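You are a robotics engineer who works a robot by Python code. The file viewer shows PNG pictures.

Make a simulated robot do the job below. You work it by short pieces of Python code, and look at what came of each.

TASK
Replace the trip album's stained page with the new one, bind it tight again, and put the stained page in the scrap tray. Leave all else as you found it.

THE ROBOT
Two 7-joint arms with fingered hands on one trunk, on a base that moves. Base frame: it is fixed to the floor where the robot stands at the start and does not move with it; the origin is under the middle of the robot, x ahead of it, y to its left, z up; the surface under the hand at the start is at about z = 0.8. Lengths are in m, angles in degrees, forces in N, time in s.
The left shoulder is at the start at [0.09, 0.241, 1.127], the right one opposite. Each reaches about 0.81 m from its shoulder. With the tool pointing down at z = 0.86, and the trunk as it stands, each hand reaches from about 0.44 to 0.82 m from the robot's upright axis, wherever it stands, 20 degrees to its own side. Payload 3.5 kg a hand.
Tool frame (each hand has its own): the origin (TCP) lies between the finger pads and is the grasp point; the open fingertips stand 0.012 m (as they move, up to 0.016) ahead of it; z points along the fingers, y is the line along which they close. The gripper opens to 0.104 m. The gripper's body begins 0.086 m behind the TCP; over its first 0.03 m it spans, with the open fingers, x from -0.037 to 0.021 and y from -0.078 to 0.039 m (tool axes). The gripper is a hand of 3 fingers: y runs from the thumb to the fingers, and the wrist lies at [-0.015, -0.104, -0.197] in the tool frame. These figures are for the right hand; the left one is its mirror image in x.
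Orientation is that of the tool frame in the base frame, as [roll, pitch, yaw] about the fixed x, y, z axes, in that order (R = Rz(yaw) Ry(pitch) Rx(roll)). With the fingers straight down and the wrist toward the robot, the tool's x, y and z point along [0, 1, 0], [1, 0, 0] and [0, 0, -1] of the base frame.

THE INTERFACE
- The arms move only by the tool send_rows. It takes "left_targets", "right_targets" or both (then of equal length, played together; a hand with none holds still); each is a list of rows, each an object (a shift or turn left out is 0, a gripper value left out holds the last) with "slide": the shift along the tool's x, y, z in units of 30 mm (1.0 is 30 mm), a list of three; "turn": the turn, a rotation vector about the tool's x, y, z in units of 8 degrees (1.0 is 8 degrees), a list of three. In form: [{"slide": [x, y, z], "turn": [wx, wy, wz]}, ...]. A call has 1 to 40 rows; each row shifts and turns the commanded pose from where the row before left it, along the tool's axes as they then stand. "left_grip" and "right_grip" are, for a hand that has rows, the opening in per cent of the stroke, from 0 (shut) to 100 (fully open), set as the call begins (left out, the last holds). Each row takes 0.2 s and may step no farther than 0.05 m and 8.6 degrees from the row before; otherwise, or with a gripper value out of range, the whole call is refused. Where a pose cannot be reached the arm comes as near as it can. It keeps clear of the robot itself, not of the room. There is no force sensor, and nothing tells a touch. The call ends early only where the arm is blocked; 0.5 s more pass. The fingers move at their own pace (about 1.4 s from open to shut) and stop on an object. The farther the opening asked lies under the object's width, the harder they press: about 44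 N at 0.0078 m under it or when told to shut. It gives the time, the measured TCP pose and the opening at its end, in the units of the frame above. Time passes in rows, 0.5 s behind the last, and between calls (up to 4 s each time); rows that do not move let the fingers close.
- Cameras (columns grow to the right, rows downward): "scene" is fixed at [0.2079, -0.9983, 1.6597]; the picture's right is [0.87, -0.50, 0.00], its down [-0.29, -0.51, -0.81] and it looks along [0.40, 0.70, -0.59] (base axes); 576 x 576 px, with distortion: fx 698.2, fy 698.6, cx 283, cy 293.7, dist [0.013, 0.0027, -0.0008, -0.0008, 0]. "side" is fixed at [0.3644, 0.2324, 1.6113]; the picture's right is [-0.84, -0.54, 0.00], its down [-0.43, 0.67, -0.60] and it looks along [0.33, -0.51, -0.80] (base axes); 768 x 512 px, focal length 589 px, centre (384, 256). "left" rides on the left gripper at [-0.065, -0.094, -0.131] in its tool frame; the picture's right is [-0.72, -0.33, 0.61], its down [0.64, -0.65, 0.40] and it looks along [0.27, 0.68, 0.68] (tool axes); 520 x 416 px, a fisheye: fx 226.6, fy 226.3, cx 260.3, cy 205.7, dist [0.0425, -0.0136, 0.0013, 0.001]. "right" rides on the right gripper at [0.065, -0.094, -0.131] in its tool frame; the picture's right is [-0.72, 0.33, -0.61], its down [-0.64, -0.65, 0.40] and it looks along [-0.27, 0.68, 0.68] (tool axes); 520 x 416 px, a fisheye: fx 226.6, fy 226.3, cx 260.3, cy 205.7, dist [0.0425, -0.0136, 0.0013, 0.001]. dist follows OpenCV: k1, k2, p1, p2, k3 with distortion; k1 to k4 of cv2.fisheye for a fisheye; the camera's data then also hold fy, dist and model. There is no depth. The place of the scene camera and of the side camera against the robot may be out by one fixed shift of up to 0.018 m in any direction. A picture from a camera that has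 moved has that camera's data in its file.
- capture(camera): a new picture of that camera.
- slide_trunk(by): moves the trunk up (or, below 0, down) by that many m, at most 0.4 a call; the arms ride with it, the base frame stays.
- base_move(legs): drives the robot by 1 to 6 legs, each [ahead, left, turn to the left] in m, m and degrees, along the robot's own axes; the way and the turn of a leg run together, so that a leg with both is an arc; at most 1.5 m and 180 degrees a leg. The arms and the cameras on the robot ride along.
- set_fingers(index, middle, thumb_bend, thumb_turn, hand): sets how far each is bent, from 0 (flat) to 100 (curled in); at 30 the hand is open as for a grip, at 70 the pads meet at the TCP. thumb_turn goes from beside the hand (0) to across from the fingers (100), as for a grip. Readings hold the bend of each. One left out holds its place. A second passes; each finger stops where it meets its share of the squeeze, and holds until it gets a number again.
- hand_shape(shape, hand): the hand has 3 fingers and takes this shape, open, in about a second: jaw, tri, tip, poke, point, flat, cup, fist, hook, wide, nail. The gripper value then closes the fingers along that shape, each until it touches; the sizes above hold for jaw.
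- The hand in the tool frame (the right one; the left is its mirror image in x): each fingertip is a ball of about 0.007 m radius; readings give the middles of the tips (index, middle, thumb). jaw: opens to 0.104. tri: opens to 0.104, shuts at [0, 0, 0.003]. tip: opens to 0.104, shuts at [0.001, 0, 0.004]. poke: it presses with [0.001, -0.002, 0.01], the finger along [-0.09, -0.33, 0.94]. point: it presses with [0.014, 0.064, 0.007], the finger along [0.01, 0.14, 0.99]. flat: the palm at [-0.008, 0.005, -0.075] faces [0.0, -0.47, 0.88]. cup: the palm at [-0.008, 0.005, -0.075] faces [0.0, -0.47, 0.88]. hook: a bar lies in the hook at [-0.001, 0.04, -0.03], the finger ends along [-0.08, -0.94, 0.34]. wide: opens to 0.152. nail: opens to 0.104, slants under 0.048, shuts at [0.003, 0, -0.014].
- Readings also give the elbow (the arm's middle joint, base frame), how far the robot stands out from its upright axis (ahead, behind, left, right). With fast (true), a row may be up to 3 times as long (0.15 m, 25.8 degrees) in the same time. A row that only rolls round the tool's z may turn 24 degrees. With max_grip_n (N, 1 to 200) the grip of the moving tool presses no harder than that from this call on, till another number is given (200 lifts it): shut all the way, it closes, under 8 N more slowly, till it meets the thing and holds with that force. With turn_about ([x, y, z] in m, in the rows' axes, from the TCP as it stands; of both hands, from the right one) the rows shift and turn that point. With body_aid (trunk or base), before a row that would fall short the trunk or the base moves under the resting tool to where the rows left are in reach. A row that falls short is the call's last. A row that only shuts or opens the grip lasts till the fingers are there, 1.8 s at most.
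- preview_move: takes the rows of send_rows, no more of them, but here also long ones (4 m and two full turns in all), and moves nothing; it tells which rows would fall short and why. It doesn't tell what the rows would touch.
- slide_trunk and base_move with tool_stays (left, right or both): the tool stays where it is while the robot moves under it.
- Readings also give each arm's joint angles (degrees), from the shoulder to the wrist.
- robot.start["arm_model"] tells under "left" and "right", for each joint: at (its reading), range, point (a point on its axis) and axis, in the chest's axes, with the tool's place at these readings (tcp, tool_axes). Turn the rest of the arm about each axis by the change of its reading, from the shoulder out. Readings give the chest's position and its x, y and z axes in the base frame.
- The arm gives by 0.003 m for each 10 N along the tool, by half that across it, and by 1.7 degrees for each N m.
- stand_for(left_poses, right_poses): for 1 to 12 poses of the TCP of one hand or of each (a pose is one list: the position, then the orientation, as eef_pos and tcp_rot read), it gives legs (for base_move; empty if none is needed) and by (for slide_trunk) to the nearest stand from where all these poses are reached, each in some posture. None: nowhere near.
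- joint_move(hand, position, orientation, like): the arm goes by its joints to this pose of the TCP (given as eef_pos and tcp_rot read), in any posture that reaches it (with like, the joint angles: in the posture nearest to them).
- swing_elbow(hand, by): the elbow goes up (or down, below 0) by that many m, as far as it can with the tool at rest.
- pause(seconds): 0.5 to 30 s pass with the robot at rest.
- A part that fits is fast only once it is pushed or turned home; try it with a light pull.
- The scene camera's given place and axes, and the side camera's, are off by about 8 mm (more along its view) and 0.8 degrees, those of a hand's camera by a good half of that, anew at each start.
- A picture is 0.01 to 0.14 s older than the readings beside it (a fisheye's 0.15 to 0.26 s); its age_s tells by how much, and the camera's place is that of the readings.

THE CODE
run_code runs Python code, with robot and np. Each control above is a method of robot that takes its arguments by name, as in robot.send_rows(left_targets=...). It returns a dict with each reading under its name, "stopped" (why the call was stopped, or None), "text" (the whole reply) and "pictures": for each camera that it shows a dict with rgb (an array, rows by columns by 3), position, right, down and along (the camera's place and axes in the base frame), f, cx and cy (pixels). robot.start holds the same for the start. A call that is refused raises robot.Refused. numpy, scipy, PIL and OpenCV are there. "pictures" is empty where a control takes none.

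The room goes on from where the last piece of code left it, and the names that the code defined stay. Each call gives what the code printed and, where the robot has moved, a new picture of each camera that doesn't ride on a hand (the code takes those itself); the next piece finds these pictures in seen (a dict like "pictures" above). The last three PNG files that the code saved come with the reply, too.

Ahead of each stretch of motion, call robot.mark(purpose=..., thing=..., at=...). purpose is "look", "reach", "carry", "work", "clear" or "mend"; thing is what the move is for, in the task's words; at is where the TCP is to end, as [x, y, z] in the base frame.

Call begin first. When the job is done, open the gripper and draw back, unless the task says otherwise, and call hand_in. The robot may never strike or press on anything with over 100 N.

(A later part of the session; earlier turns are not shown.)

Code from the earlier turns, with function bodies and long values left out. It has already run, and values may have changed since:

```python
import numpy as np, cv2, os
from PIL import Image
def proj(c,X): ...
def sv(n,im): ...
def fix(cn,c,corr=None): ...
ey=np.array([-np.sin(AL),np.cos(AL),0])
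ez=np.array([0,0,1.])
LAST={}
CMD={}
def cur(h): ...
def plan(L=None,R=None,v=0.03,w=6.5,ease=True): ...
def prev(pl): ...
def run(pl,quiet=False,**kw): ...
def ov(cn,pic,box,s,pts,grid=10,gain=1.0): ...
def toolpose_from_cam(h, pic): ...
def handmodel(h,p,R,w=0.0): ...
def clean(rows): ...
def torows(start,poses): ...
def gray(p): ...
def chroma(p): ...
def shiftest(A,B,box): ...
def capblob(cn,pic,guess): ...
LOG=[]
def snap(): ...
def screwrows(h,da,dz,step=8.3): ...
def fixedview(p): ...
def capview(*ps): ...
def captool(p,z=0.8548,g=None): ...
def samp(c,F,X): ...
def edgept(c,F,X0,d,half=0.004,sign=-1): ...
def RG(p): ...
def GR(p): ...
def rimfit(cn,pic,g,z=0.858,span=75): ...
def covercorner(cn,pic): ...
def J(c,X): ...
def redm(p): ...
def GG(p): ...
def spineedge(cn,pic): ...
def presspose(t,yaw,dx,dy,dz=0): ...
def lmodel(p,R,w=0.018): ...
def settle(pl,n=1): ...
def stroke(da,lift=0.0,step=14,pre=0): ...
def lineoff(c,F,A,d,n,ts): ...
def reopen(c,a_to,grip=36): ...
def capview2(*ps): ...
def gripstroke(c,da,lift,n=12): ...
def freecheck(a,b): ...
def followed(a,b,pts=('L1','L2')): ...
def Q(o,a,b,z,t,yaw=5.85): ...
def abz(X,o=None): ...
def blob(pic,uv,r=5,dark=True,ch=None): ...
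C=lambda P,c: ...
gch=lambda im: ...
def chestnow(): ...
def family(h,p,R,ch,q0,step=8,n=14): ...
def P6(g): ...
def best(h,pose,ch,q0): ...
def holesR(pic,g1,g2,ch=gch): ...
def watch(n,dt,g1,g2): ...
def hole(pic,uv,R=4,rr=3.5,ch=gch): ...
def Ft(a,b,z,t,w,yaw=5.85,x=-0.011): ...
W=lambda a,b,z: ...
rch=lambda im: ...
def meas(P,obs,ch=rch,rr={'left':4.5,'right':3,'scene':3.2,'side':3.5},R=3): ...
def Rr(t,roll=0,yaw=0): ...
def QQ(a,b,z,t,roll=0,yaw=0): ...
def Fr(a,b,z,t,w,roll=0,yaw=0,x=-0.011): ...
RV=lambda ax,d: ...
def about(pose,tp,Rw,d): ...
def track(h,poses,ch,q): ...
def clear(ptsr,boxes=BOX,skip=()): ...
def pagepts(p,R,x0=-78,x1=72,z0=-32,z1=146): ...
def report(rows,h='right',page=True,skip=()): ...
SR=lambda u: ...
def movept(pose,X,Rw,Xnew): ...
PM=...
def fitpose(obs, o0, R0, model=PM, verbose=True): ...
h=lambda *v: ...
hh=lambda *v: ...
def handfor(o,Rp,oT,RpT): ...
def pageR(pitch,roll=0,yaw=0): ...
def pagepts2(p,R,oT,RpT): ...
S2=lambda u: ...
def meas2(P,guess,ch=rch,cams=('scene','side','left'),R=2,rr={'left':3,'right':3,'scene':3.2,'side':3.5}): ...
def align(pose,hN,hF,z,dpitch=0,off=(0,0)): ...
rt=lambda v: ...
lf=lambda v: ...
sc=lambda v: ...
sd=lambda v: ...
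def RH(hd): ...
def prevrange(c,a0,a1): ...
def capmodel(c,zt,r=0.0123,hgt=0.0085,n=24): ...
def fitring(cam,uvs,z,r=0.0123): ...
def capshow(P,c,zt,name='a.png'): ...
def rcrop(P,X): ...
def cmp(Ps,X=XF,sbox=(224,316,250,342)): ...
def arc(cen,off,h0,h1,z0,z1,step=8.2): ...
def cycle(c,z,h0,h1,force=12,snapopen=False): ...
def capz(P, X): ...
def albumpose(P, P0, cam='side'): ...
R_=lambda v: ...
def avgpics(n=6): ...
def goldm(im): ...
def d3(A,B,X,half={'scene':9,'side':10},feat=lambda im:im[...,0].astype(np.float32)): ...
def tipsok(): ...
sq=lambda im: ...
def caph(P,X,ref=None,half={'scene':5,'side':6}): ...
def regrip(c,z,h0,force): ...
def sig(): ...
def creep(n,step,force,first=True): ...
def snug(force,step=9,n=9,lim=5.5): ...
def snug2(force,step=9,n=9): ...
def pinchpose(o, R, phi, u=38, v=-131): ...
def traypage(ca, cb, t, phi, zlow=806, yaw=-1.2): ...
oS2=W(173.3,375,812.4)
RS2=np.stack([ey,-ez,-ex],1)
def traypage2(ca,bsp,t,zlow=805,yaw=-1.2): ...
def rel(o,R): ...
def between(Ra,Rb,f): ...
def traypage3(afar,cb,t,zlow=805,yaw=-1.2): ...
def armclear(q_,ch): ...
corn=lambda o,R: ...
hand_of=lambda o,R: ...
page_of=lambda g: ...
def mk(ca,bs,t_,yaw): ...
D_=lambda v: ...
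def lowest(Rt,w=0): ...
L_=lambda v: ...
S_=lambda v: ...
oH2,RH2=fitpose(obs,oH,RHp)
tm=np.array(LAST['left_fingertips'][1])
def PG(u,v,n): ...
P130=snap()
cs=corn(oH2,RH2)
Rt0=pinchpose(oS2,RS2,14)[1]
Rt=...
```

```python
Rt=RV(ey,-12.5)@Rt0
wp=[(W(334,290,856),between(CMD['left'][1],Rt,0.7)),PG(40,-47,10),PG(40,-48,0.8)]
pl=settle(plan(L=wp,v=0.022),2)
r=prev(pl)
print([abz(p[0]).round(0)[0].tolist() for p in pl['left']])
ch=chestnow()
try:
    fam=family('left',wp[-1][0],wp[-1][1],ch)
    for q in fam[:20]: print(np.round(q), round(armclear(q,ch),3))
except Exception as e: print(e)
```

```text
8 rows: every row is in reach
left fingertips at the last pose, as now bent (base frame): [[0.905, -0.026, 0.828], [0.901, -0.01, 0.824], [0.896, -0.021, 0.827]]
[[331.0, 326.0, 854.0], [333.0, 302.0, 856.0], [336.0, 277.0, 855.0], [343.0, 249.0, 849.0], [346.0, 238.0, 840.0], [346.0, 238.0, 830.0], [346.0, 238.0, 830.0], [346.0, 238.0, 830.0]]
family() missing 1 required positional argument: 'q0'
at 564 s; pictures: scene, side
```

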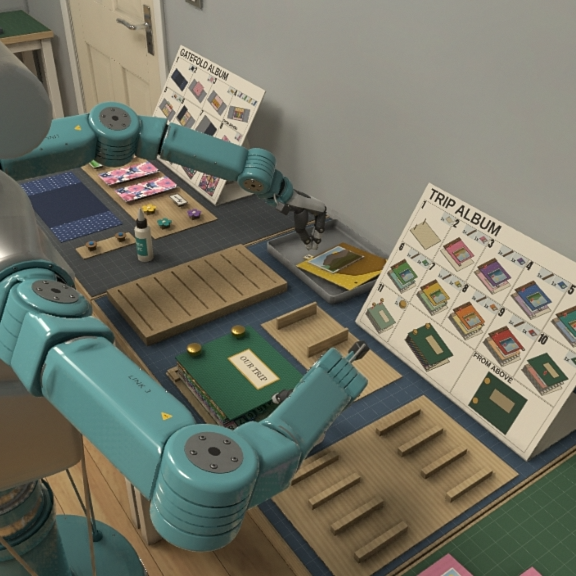

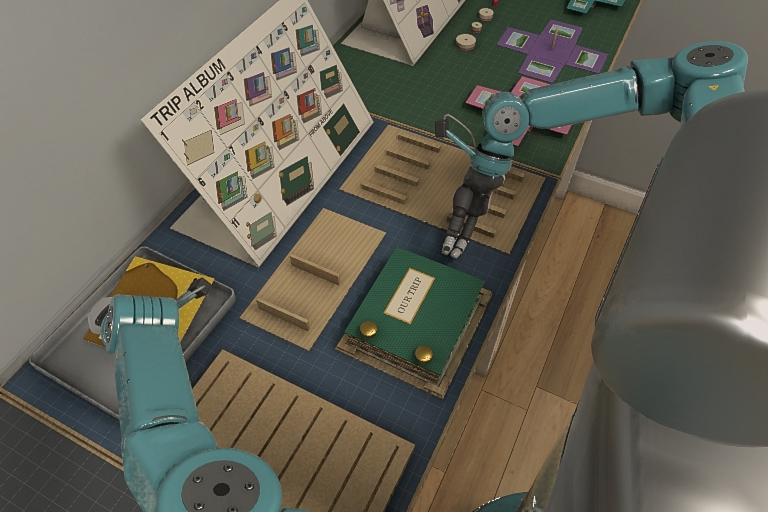

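```python
fam=family('left',wp[-1][0],wp[-1][1],ch,LAST['left_joint angles'])
for q,m,E in fam[::2]: print(np.round(q), round(m,1), E.round(3), round(armclear(q,ch),3))
print('cam',abz(wp[-1][0]+Rt@np.array([-0.065,-0.094,-0.131])))
print('now',round(armclear(np.array(LAST['left_joint angles']),ch),3))
```

```text
[ 73. -11. -37.  35.  10. -44.  40.] 11.9 [0.49  0.131 1.001] 0.09
[ 76.  -8. -49.  35.  18. -43.  46.] 14.7 [0.494 0.141 1.008] 0.083
[ 79.  -6. -61.  35.  26. -42.  51.] 16.8 [0.499 0.149 1.018] 0.08
[ 82.  -5. -73.  35.  34. -40.  57.] 18.3 [0.503 0.155 1.029] 0.081
[ 86.  -4. -85.  35.  42. -37.  62.] 19.0 [0.507 0.158 1.042] 0.086
[ 90.  -4. -97.  35.  51. -35.  67.] 19.0 [0.511 0.158 1.055] 0.094
[  93.   -5. -108.   35.   59.  -31.   71.] 18.2 [0.513 0.156 1.068] 0.103
[  97.   -6. -120.   35.   68.  -28.   74.] 16.7 [0.514 0.15  1.08 ] 0.114
[ 100.   -8. -132.   35.   77.  -24.   77.] 14.5 [0.515 0.143 1.091] 0.126
[ 102.  -11. -143.   35.   87.  -20.   79.] 4.1 [0.514 0.133 1.1  ] 0.137
[ 104.  -14. -153.   35.   98.  -17.   78.] -6.2 [0.513 0.123 1.106] 0.146
[ 105.  -16. -162.   35.  111.  -14.   75.] -15.2 [0.511 0.114 1.11 ] 0.153
[ 105.  -19. -170.   35.  123.  -11.   70.] -22.6 [0.51  0.106 1.111] 0.158
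[ 106.  -21. -176.   35.  136.  -10.   63.] -28.6 [0.508 0.1   1.112] 0.163
[ 106.  -22. -181.   35.  149.   -9.   55.] -33.6 [0.506 0.094 1.112] 0.166
cam [[223.2 206.9 949.4]]
now 0.113
at 564 s; pictures: none, as the robot has not moved
```

```python
robot.mark(purpose="mend",thing="stained page",at=[float(x) for x in wp[-1][0]])
r=run(pl)
P131=snap()
print(abz(P131['tips']['left']))
tl=[RH2.T@(t-oH2)*1000 for t in P131['tips']['left']]; print(np.round(tl,1))
pm=lambda k:oH2+RH2@np.array(PM[k])/1000
pts=[pm(k) for k in PM]
c=C(P131,'left'); pp=proj(c,np.array(pts)); print(pp.round(0))
sv('l.png',ov('left',P131['left'],(180,80,460,360),4,pts,grid=20,gain=1.2))
```

```text
left pos [ 0.8997 -0.0184  0.8326] err mm [1.4 0.4 2.3] deg [ 0.   0.4 -0.2] w 0.0 bend [70.0, 72.0, 70.0, 100.0] q [  94   -6 -111   32   64  -30   68]
left cam-cmd mm [ 2.5 -1.2  3.1] [-0.01  0.35 -0.3 ] | right cam-cmd mm [ 1.4 -1.9 -1. ] [0.01 0.04 0.27] | 
[[-551.3  353.1    3.9]
 [-534.6  348.6    2.7]
 [-545.9  344.6    1.7]]
[[ 905.6 -384.7 -788.6]
 [ 889.7 -378.  -790.4]
 [ 901.4 -375.9 -791.8]]
[[341. 228.]
 [264. 166.]
 [189. 353.]
 [175. 251.]
 [309. 219.]
 [267. 180.]
 [190. 325.]
 [250. 276.]
 [221. 215.]
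 [179. 255.]]
at 566 s; pictures: scene, side, l.png
```

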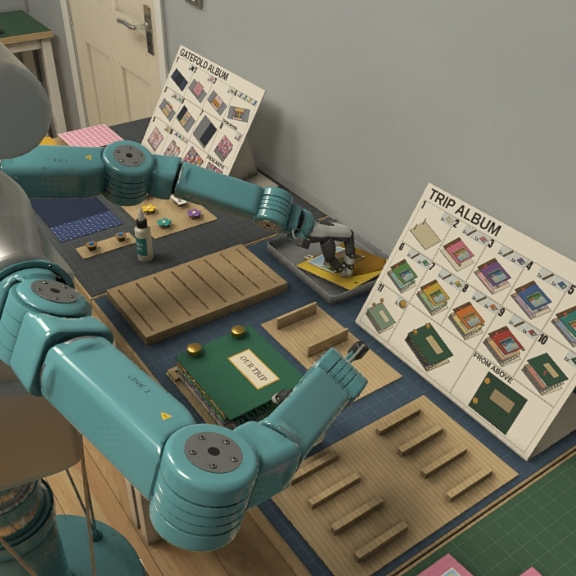

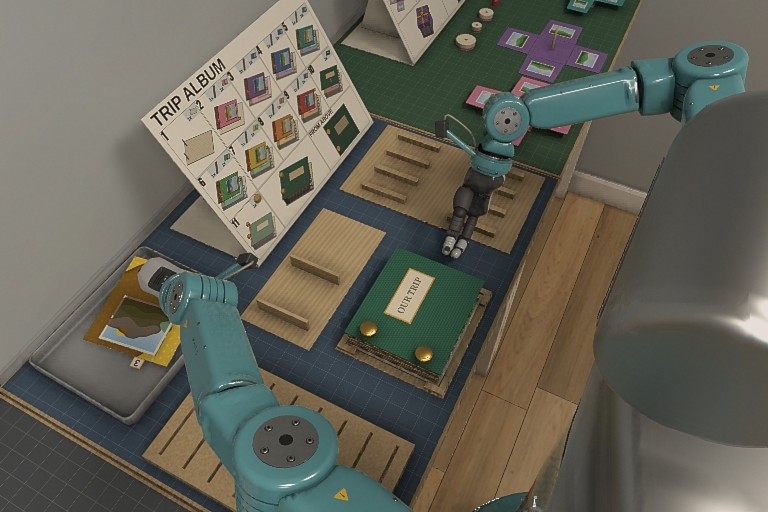

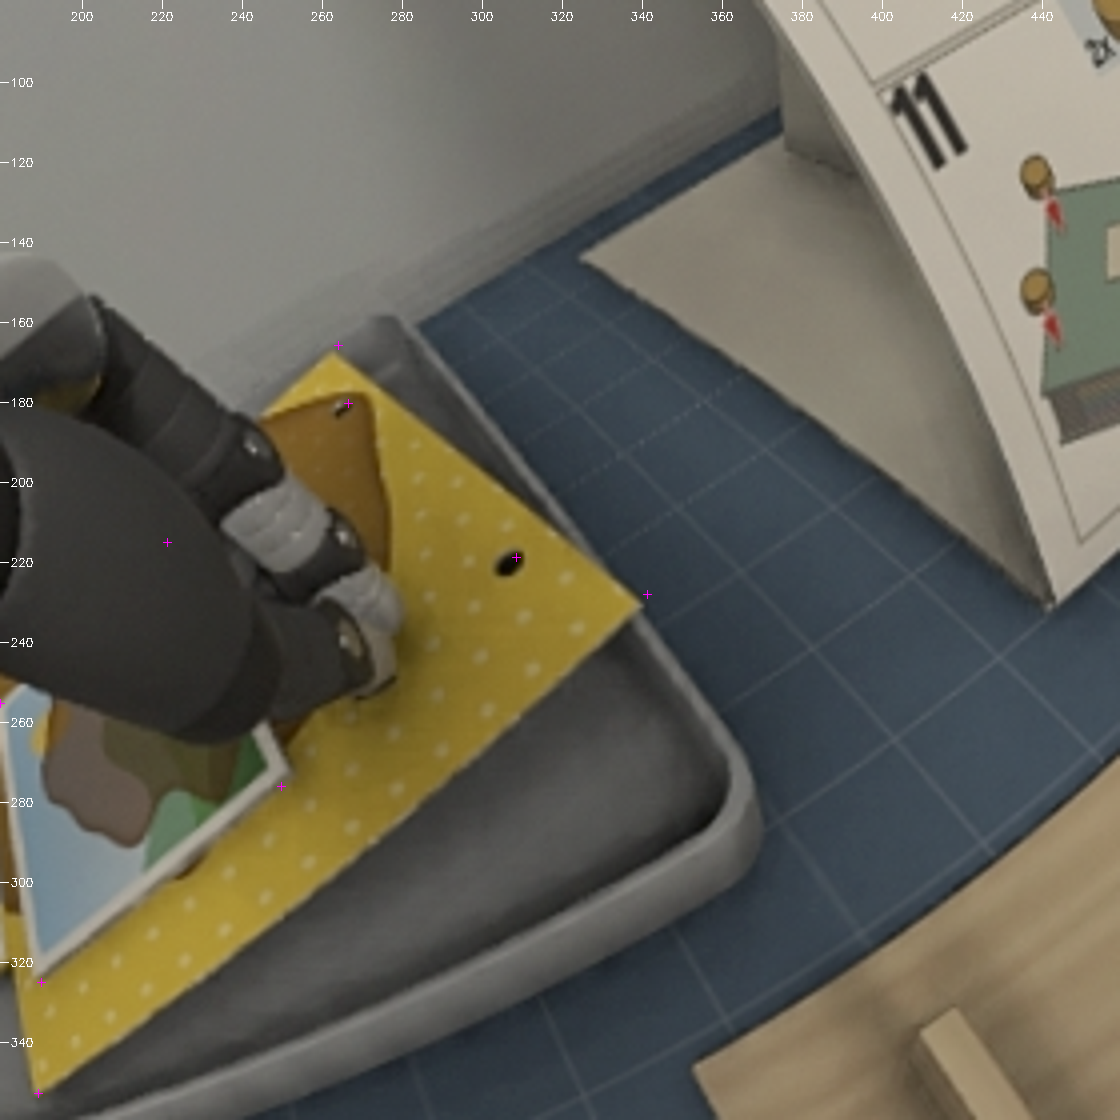

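```python
tp,tR=toolpose_from_cam('left',P131['left'])
for nm,(p_,R_) in (('cam',(tp,tR)),('cur',cur('left')),('cmd',CMD['left'])):
    print(nm,np.round([RH2.T@(p_+R_@t-oH2)*1000 for t in P131['tips']['left']],1).tolist())
print(P131['tips']['left'])
sv('l.png',ov('left',P131['left'],(220,200,320,300),10,[],grid=10,gain=1.4))
sv('sc.png',ov('scene',P131['scene'],(290,220,400,310),9,pts,grid=10,gain=1.3))
sv('s.png',ov('side',P131['side'],(60,230,250,400),6,pts,grid=10,gain=1.3))
```

```text
cam [[39.9, -28.7, 12.6], [39.4, -46.0, 11.2], [46.6, -36.6, 12.4]]
cur [[40.5, -30.6, 12.0], [40.0, -47.9, 10.7], [47.3, -38.5, 11.8]]
cmd [[41.9, -30.9, 9.7], [41.5, -48.2, 8.3], [48.7, -38.7, 9.4]]
[[-0.006   0.004   0.0039]
 [ 0.0111  0.0012  0.0027]
 [ 0.0003 -0.0039  0.0017]]
at 566 s; pictures: l.png, sc.png, s.png
```

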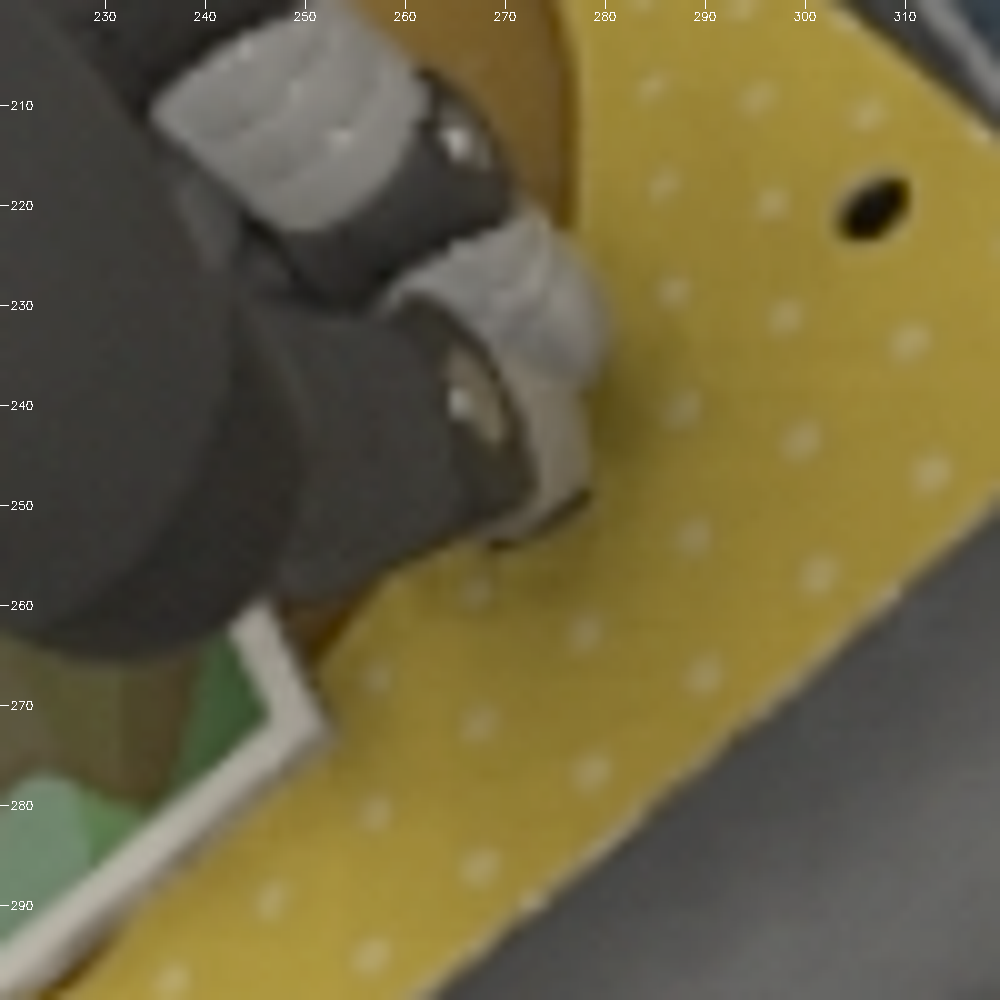

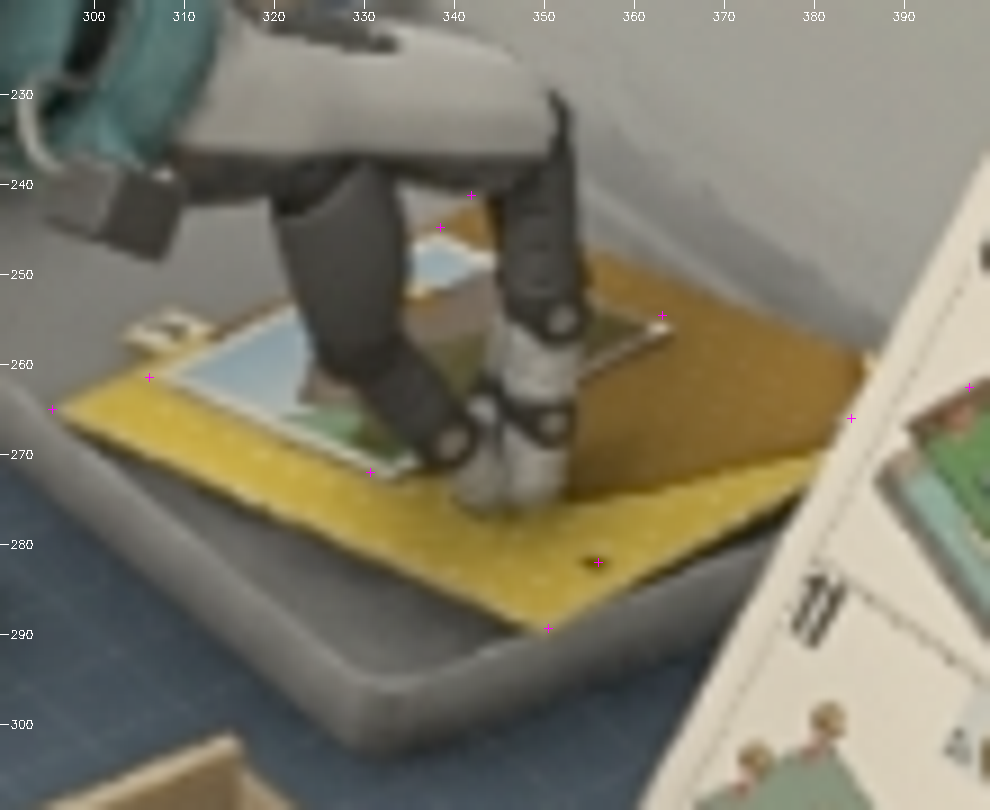

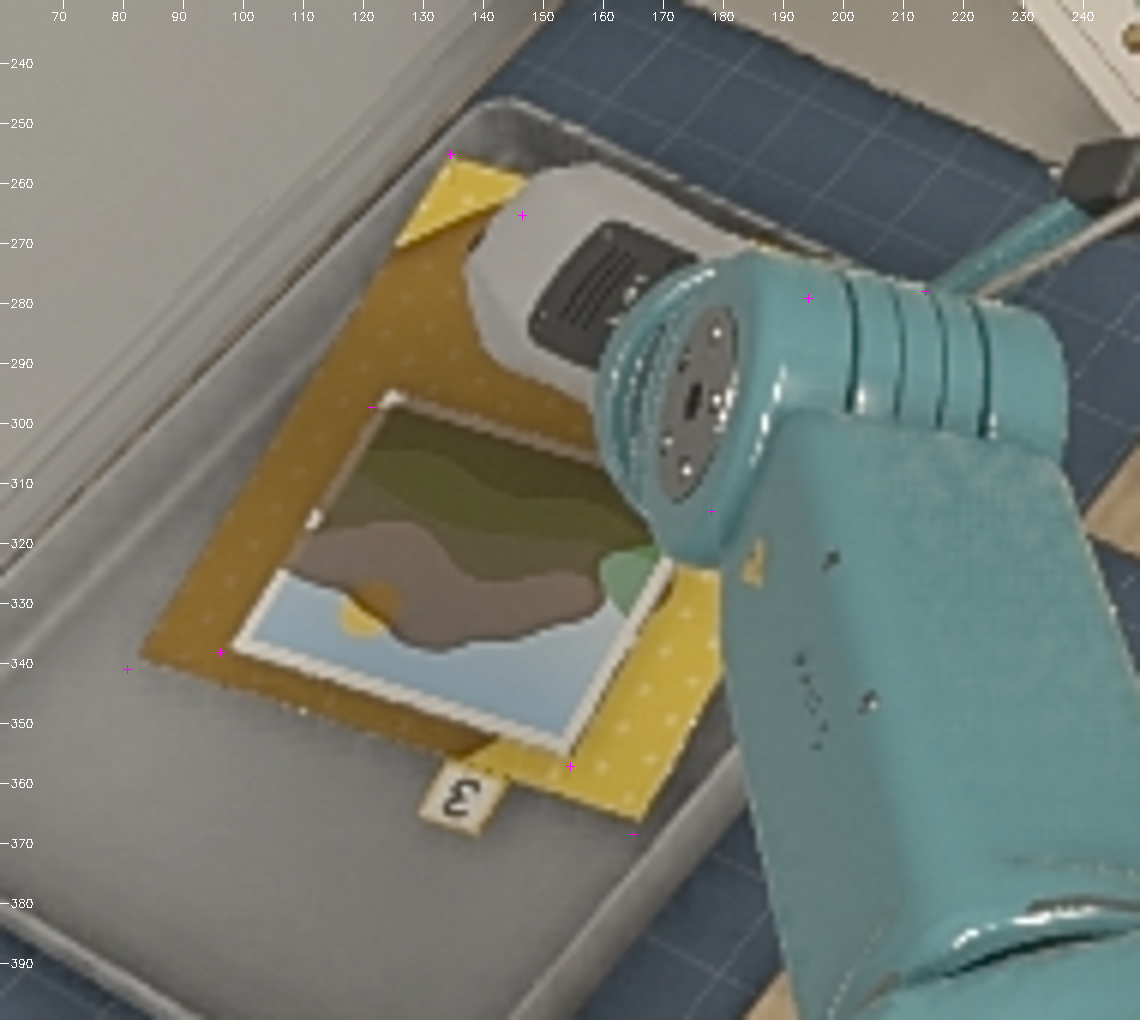

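```python
P132=snap()
tp,tR=toolpose_from_cam('left',P132['left'])
print(np.round([RH2.T@(tp+tR@t-oH2)*1000 for t in P131['tips']['left']],1).tolist())
print(LAST['chest position'])
sv('l.png',ov('left',P132['left'],(170,150,370,360),5,pts,grid=10,gain=1.3))
```

```text
left cam-cmd mm [ 2.5 -1.2  3.1] [-0.01  0.35 -0.3 ] | right cam-cmd mm [ 1.4 -1.9 -1. ] [0.01 0.04 0.27] | 
[[39.9, -28.7, 12.6], [39.4, -46.0, 11.2], [46.6, -36.6, 12.4]]
[0.2197, -0.063, 1.125]
at 566 s; pictures: l.png
```

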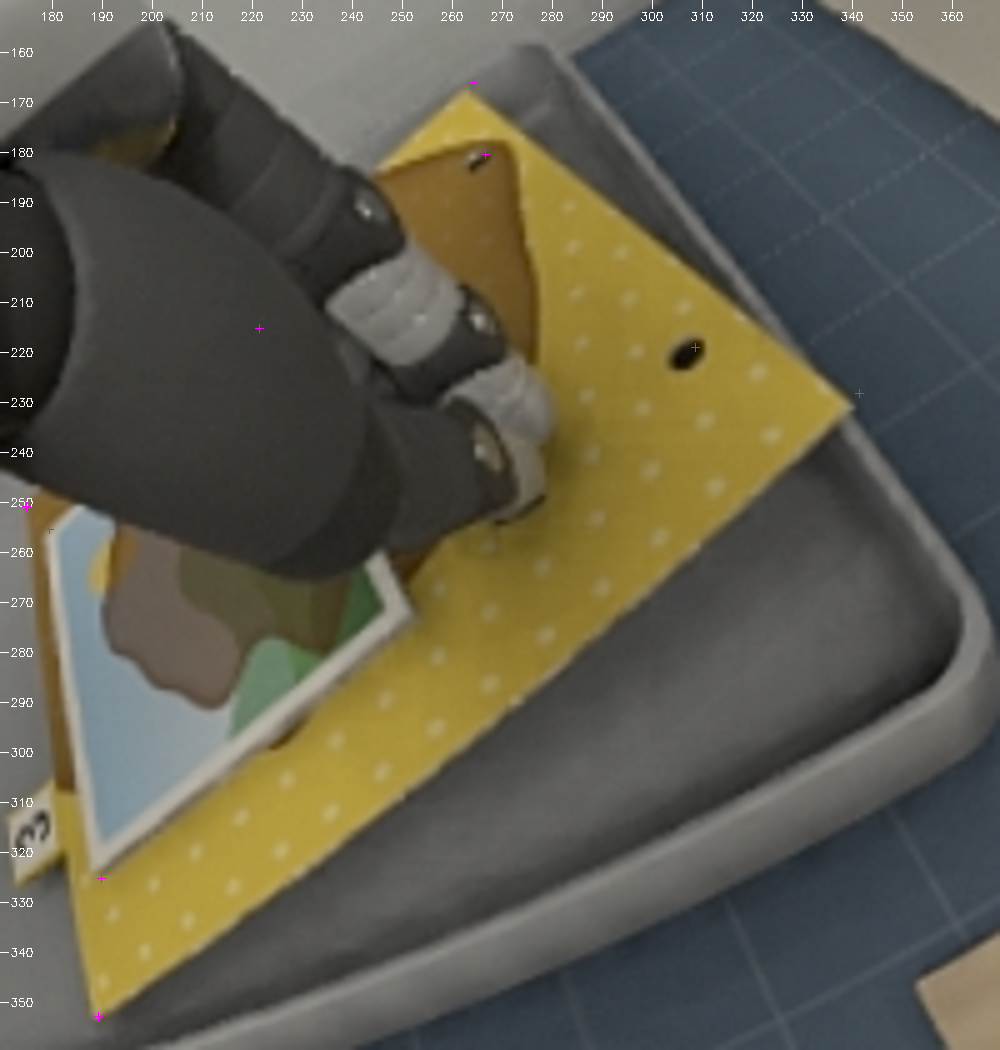

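```python
c2=C(P132,'left'); c0=C(P130,'left')
z5=lambda x,y:(170+x/5-0.5,150+y/5-0.5); z2=lambda x,y:((x+.5)/2-.5,(y+.5)/2-.5)
ob2=[(c2,'BL',z5(853,407)),(c2,'BR',z5(465,88)),(c2,'TL',z5(97,1020)),(c2,'hF',z5(686,354)),(c2,'hN',z5(476,162))]
ob0=[(c0,'BL',z2(857,300)),(c0,'BR',z2(643,214)),(c0,'TL',z2(606,583)),(c0,'hF',z2(789,291)),(c0,'hN',z2(662,237))]
for ob in (ob2,ob0,ob2+ob0):
    o_,R_=fitpose(ob,oH2,RH2)
    print(abz(corn(o_,R_)).round(1).tolist())
    print('tips in page',np.round([R_.T@(tp+tR@t-o_)*1000 for t in P131['tips']['left']],1).tolist())
print([ (np.round((l[1]-l[3][0])*1000,1).tolist()) for l in LOG[-24:] if l[0]=='left'])
```

```text
[('BL', [-0.3, -0.4]), ('BR', [-0.2, -0.0]), ('TL', [-0.1, 0.0]), ('hF', [0.4, 0.7]), ('hN', [0.2, -0.2])]
[[300.2, 344.9, 803.5], [448.4, 368.1, 803.9], [325.1, 185.4, 822.2], [473.3, 208.6, 822.6]]
tips in page [[40.9, -26.9, 14.2], [40.3, -44.2, 12.7], [47.6, -34.8, 14.0]]
[('BL', [-0.2, -0.1]), ('BR', [-0.3, -0.1]), ('TL', [-0.0, 0.0]), ('hF', [0.2, 0.0]), ('hN', [0.3, 0.1])]
[[296.4, 342.0, 810.4], [444.2, 367.9, 811.1], [324.4, 182.4, 823.3], [472.1, 208.4, 824.1]]
tips in page [[38.9, -29.7, 11.7], [38.0, -46.9, 9.6], [45.5, -37.7, 11.3]]
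[('BL', [0.2, -1.8]), ('BR', [0.1, -0.7]), ('TL', [-0.0, 1.2]), ('hF', [0.6, -0.4]), ('hN', [0.4, -0.9]), ('BL', [-1.3, 0.6]), ('BR', [0.2, -0.1]), ('TL', [-0.5, 0.6]), ('hF', [-1.0, 0.9]), ('hN', [0.5, 0.5])]
[[298.7, 344.3, 804.3], [446.9, 367.1, 802.9], [323.4, 185.1, 825.3], [471.6, 207.9, 824.0]]
tips in page [[39.3, -27.3, 12.1], [38.7, -44.6, 10.8], [46.0, -35.1, 12.0]]
[[2.0, 2.0, 0.4], [-1.8, 3.3, -0.3], [4.2, 1.9, 0.0], [3.8, 1.6, -0.2], [2.4, -0.3, -0.2], [4.0, 0.1, -0.2], [4.0, 0.1, -0.2], [2.1, 0.3, -2.0], [2.6, -0.5, -0.1], [2.6, -0.5, -0.1], [2.5, -1.2, 3.1], [2.5, -1.2, 3.1]]
at 566 s; pictures: none, as the robot has not moved
```

```python
oH3,RH3=o_,R_
p0=CMD['left'][0]
p1=p0+RH3@np.array([0,-6,-3.6])/1000
pl=settle({'left':[(p0+RH3@np.array([0,-2.5,-2.2])/1000,Rt),(p1,Rt)]},1)
r=prev(pl); assert 'every row' in r['text']
r=run(pl)
P133=snap()
tp,tR=toolpose_from_cam('left',P133['left'])
print(np.round([RH3.T@(tp+tR@t-oH3)*1000 for t in P133['tips']['left']],1).tolist())
pts=[oH3+RH3@np.array(PM[k])/1000 for k in PM]
sv('l.png',ov('left',P133['left'],(170,150,370,360),5,pts,grid=10,gain=1.3))
sv('sc.png',ov('scene',P133['scene'],(290,220,400,310),9,pts,grid=10,gain=1.3))
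```

```text
3 rows: every row is in reach
left fingertips at the last pose, as now bent (base frame): [[0.904, -0.021, 0.824], [0.9, -0.004, 0.82], [0.895, -0.015, 0.822]]
left pos [ 0.8992 -0.016   0.833 ] err mm [ 2.4 -2.4  7.1] deg [-0.1 -0.  -0.4] w 0.0 bend [70.0, 72.0, 70.0, 100.0] q [  92   -4 -106   35   58  -31   68]
left cam-cmd mm [ 3.7 -1.   6.9] [-0.12 -0.   -0.39] | right cam-cmd mm [ 1.2 -2.2 -1. ] [0.02 0.03 0.27] | 
[[38.1, -32.6, 12.3], [37.5, -49.9, 11.0], [43.6, -39.1, 11.8]]
at 567 s; pictures: scene, side, l.png, sc.png
```

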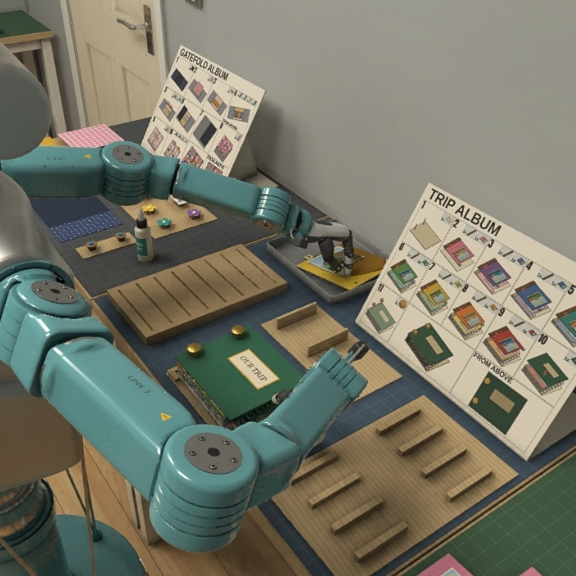

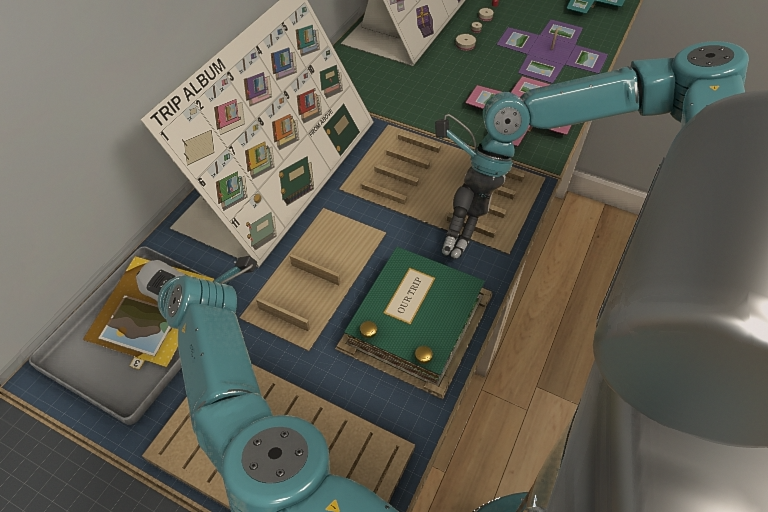

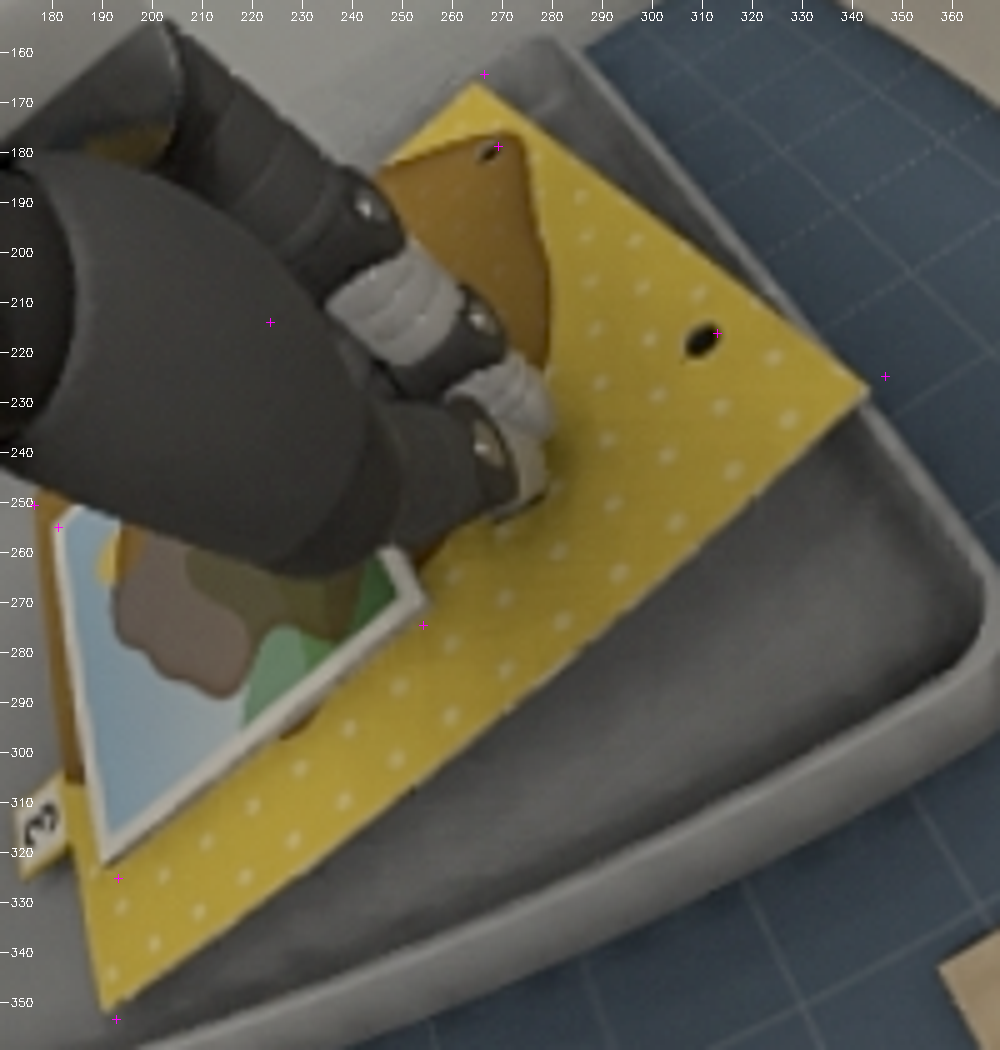

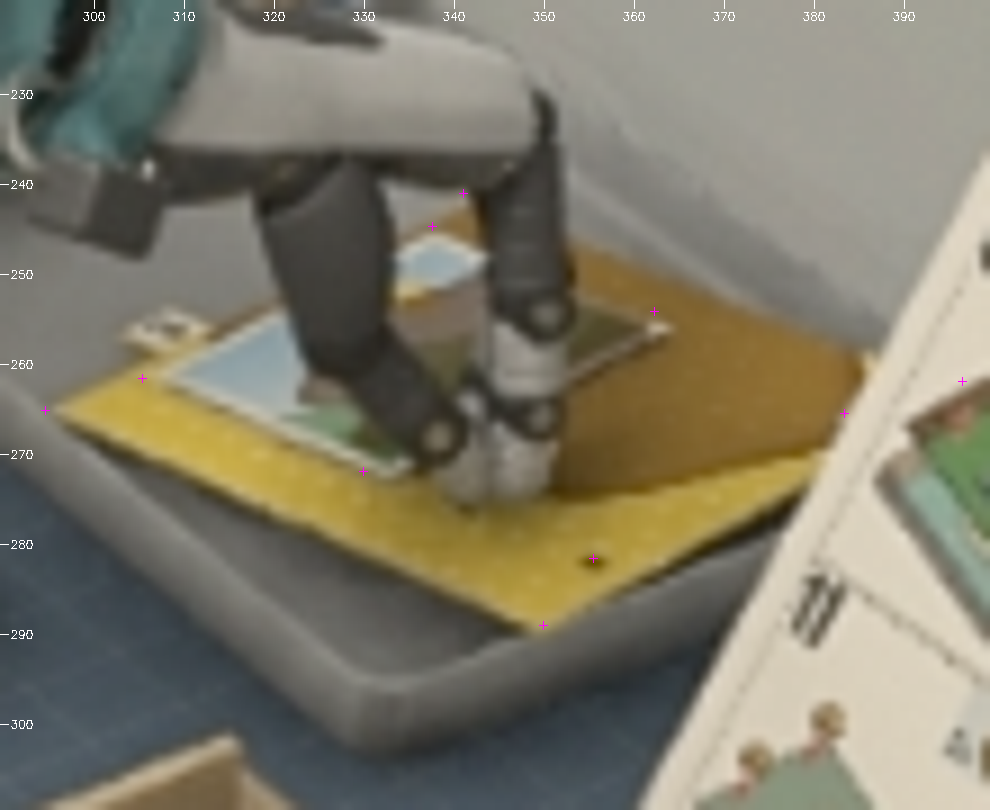

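```python
p0=CMD['left'][0]
D=[(-0.5,-2,4.2),(-2,-8,4.4),(-3.5,-15,4.4),(-4.5,-22,4.2),(-5,-28,4.0)]
pl=settle({'left':[(p0+RH3@np.array(d)/1000,Rt) for d in D]},1)
r=prev(pl); assert 'every row' in r['text']
robot.mark(purpose="mend",thing="stained page",at=[float(x) for x in pl['left'][-1][0]])
r=run(pl)
P134=snap()
tp,tR=toolpose_from_cam('left',P134['left'])
print(np.round([RH3.T@(tp+tR@t-oH3)*1000 for t in P134['tips']['left']],1).tolist())
sv('l.png',ov('left',P134['left'],(170,120,420,360),4,pts,grid=10,gain=1.3))
sv('sc.png',ov('scene',P134['scene'],(260,210,400,310),7,pts,grid=10,gain=1.3))
sv('s.png',ov('side',P134['side'],(20,230,250,430),5,pts,grid=10,gain=1.3))
```

```text
6 rows: every row is in reach
left fingertips at the last pose, as now bent (base frame): [[0.901, 0.008, 0.824], [0.898, 0.024, 0.82], [0.894, 0.013, 0.823]]
left pos [0.8961 0.0144 0.8256] err mm [ 1.5 -0.7 -0.6] deg [ 0.   0.4 -0.2] w 0.0 bend [70.0, 72.0, 70.0, 100.0] q [ 91   2 -99  42  51 -34  68]
left cam-cmd mm [ 1.   0.1 -0.1] [ 0.05  0.43 -0.27] | right cam-cmd mm [ 1.2 -1.7 -1.5] [-0.08  0.06  0.33] | 
[[35.4, -63.2, 9.5], [34.8, -80.6, 8.3], [42.1, -71.0, 9.0]]
at 568 s; pictures: scene, side, l.png, sc.png, s.png
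```

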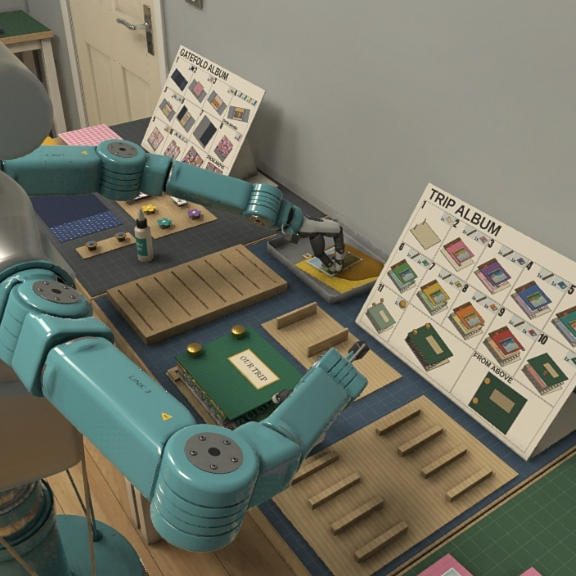

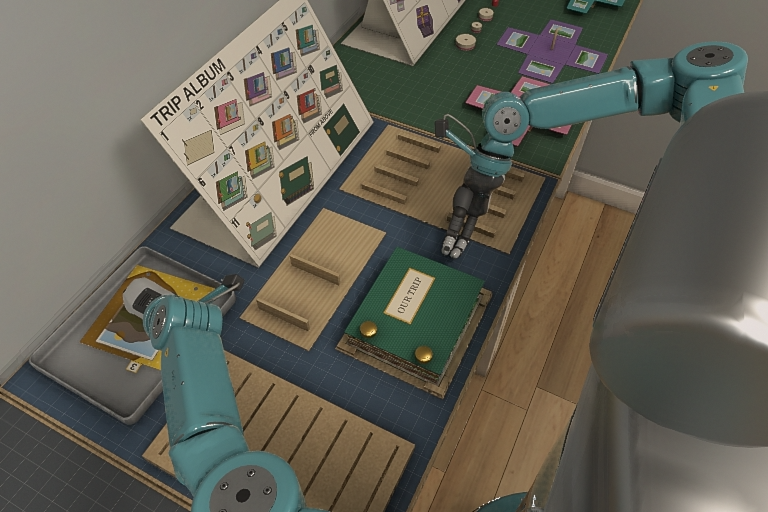

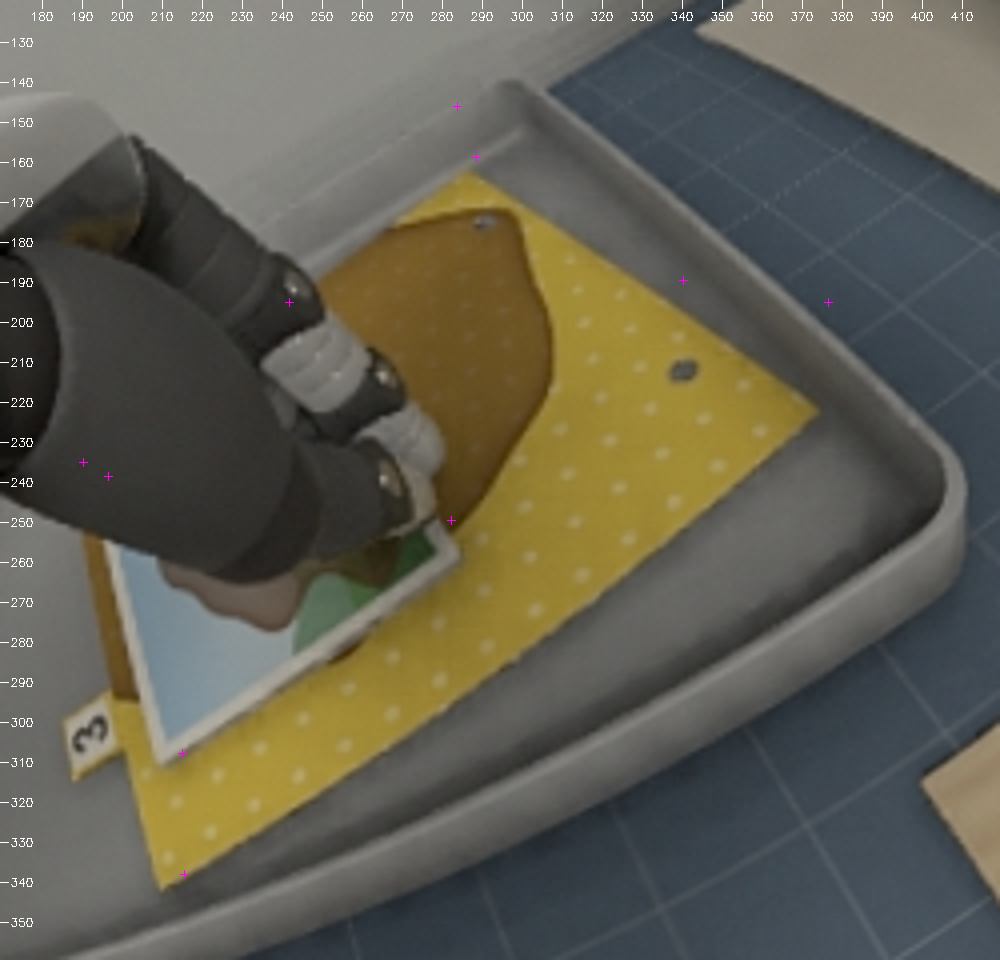

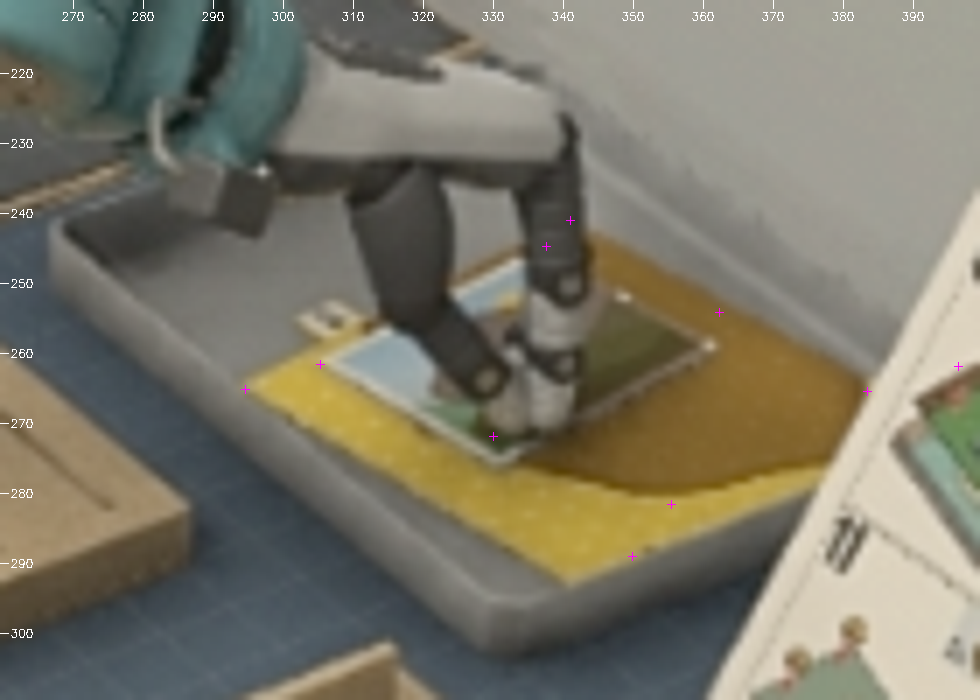

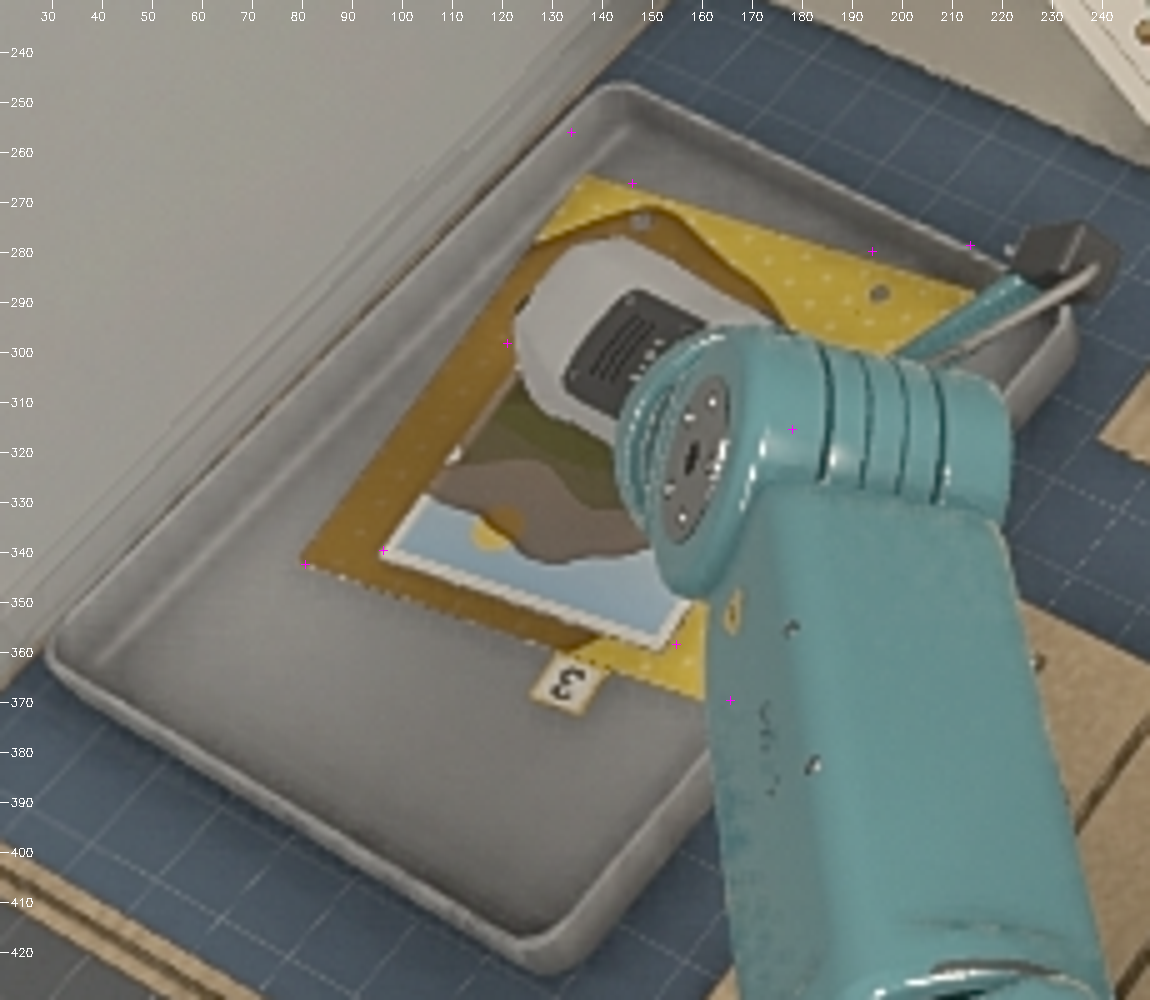

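```python
pr,Rr=CMD['right']; print(abz(pr),Rr.round(2),np.round(LAST['right_joint angles']),LAST['right_elbow'])
pl_,Rl=CMD['left']; print(abz(pl_),LAST['left_elbow'])
wl=[(pl_+np.array([-0.003,0,0.04]),Rl),(W(270,300,965),between(Rl,RH(6),0.0))]
wr=[(pr+0.02*ez-0.012*ey,Rr),(W(-30,-85,950),Rr)]
pl=plan(L=wl,R=wr,v=0.03)
r=prev(pl)
ch=chestnow()
fam=family('left',wl[-1][0],wl[-1][1],ch,LAST['left_joint angles'])
for q,m,E in fam[::2]: print(np.round(q), round(m,1), E.round(3), round(armclear(q,ch),3))
for i,(p_,R_) in enumerate(pl['right']):
    wv=min(0.104,0.0145+0.075*(0.2*(i+1)+0.27))
    pts_,rs=handmodel('right',p_,R_,wv); A=abz(pts_)
    print(i,abz(p_).round(0),round(wv,3),'max b',(A[:,1]+rs*1000).max().round(0),'min z',(A[:,2]-rs*1000).min().round(0))
```

```text
[[ -1.5 -28.6 854.9]] [[ 0.99  0.04 -0.09]
 [ 0.1  -0.39  0.92]
 [ 0.   -0.92 -0.39]] [ 75.  85. -80. 114. 111. -63. 108.] [0.3428, -0.5929, 1.1013]
[[345.7 272.4 826.2]] [0.5118, 0.1954, 1.0588]
7 rows: every row is in reach
left fingertips at the last pose, as now bent (base frame): [[0.824, 0.028, 0.963], [0.82, 0.045, 0.959], [0.816, 0.034, 0.962]]
right fingertips at the last pose, as now bent (base frame): [[0.564, -0.38, 0.934], [0.548, -0.382, 0.934], [0.557, -0.37, 0.961]]
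[ 64.  -1. -26.  86.  10. -84.  34.] 21.5 [0.471 0.184 0.956] 0.047
[ 68.   5. -35.  86.  17. -82.  42.] 28.1 [0.477 0.216 0.971] 0.03
[ 73.  11. -44.  86.  24. -79.  50.] 33.9 [0.483 0.244 0.992] 0.027
[ 78.  16. -54.  86.  30. -76.  57.] 38.7 [0.487 0.266 1.017] 0.04
[ 85.  19. -64.  86.  36. -72.  64.] 42.4 [0.491 0.283 1.046] 0.064
[ 92.  22. -74.  86.  41. -67.  70.] 44.9 [0.493 0.295 1.077] 0.09
[ 99.  23. -85.  86.  46. -62.  76.] 46.2 [0.493 0.3   1.109] 0.117
[107.  23. -96.  86.  50. -56.  82.] 46.1 [0.493 0.3   1.141] 0.142
[ 114.   22. -107.   86.   54.  -50.   87.] 40.3 [0.491 0.294 1.173] 0.164
[ 121.   19. -117.   86.   58.  -44.   93.] 29.8 [0.488 0.282 1.204] 0.182
[ 127.   15. -127.   86.   61.  -37.   99.] 19.5 [0.484 0.264 1.233] 0.198
[ 133.   10. -137.   86.   63.  -30.  106.] 9.7 [0.478 0.24  1.258] 0.209
[ 138.    4. -146.   86.   64.  -23.  114.] 0.6 [0.472 0.212 1.278] 0.217
[ 141.   -2. -154.   86.   62.  -16.  124.] -7.2 [0.466 0.183 1.29 ] 0.221
[ 143.   -6. -160.   86.   57.  -12.  135.] -12.9 [0.461 0.161 1.297] 0.223
0 [[ -1. -34. 864.]] 0.05 max b -11.0 min z 818.0
1 [[ -2. -44. 881.]] 0.065 max b -18.0 min z 829.0
2 [[ -5. -54. 898.]] 0.08 max b -25.0 min z 838.0
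3 [[-10. -64. 915.]] 0.095 max b -32.0 min z 848.0
4 [[-18. -74. 931.]] 0.104 max b -40.0 min z 860.0
5 [[-26. -81. 944.]] 0.104 max b -48.0 min z 873.0
6 [[-30. -85. 950.]] 0.104 max b -51.0 min z 879.0
at 568 s; pictures: scene, side
```

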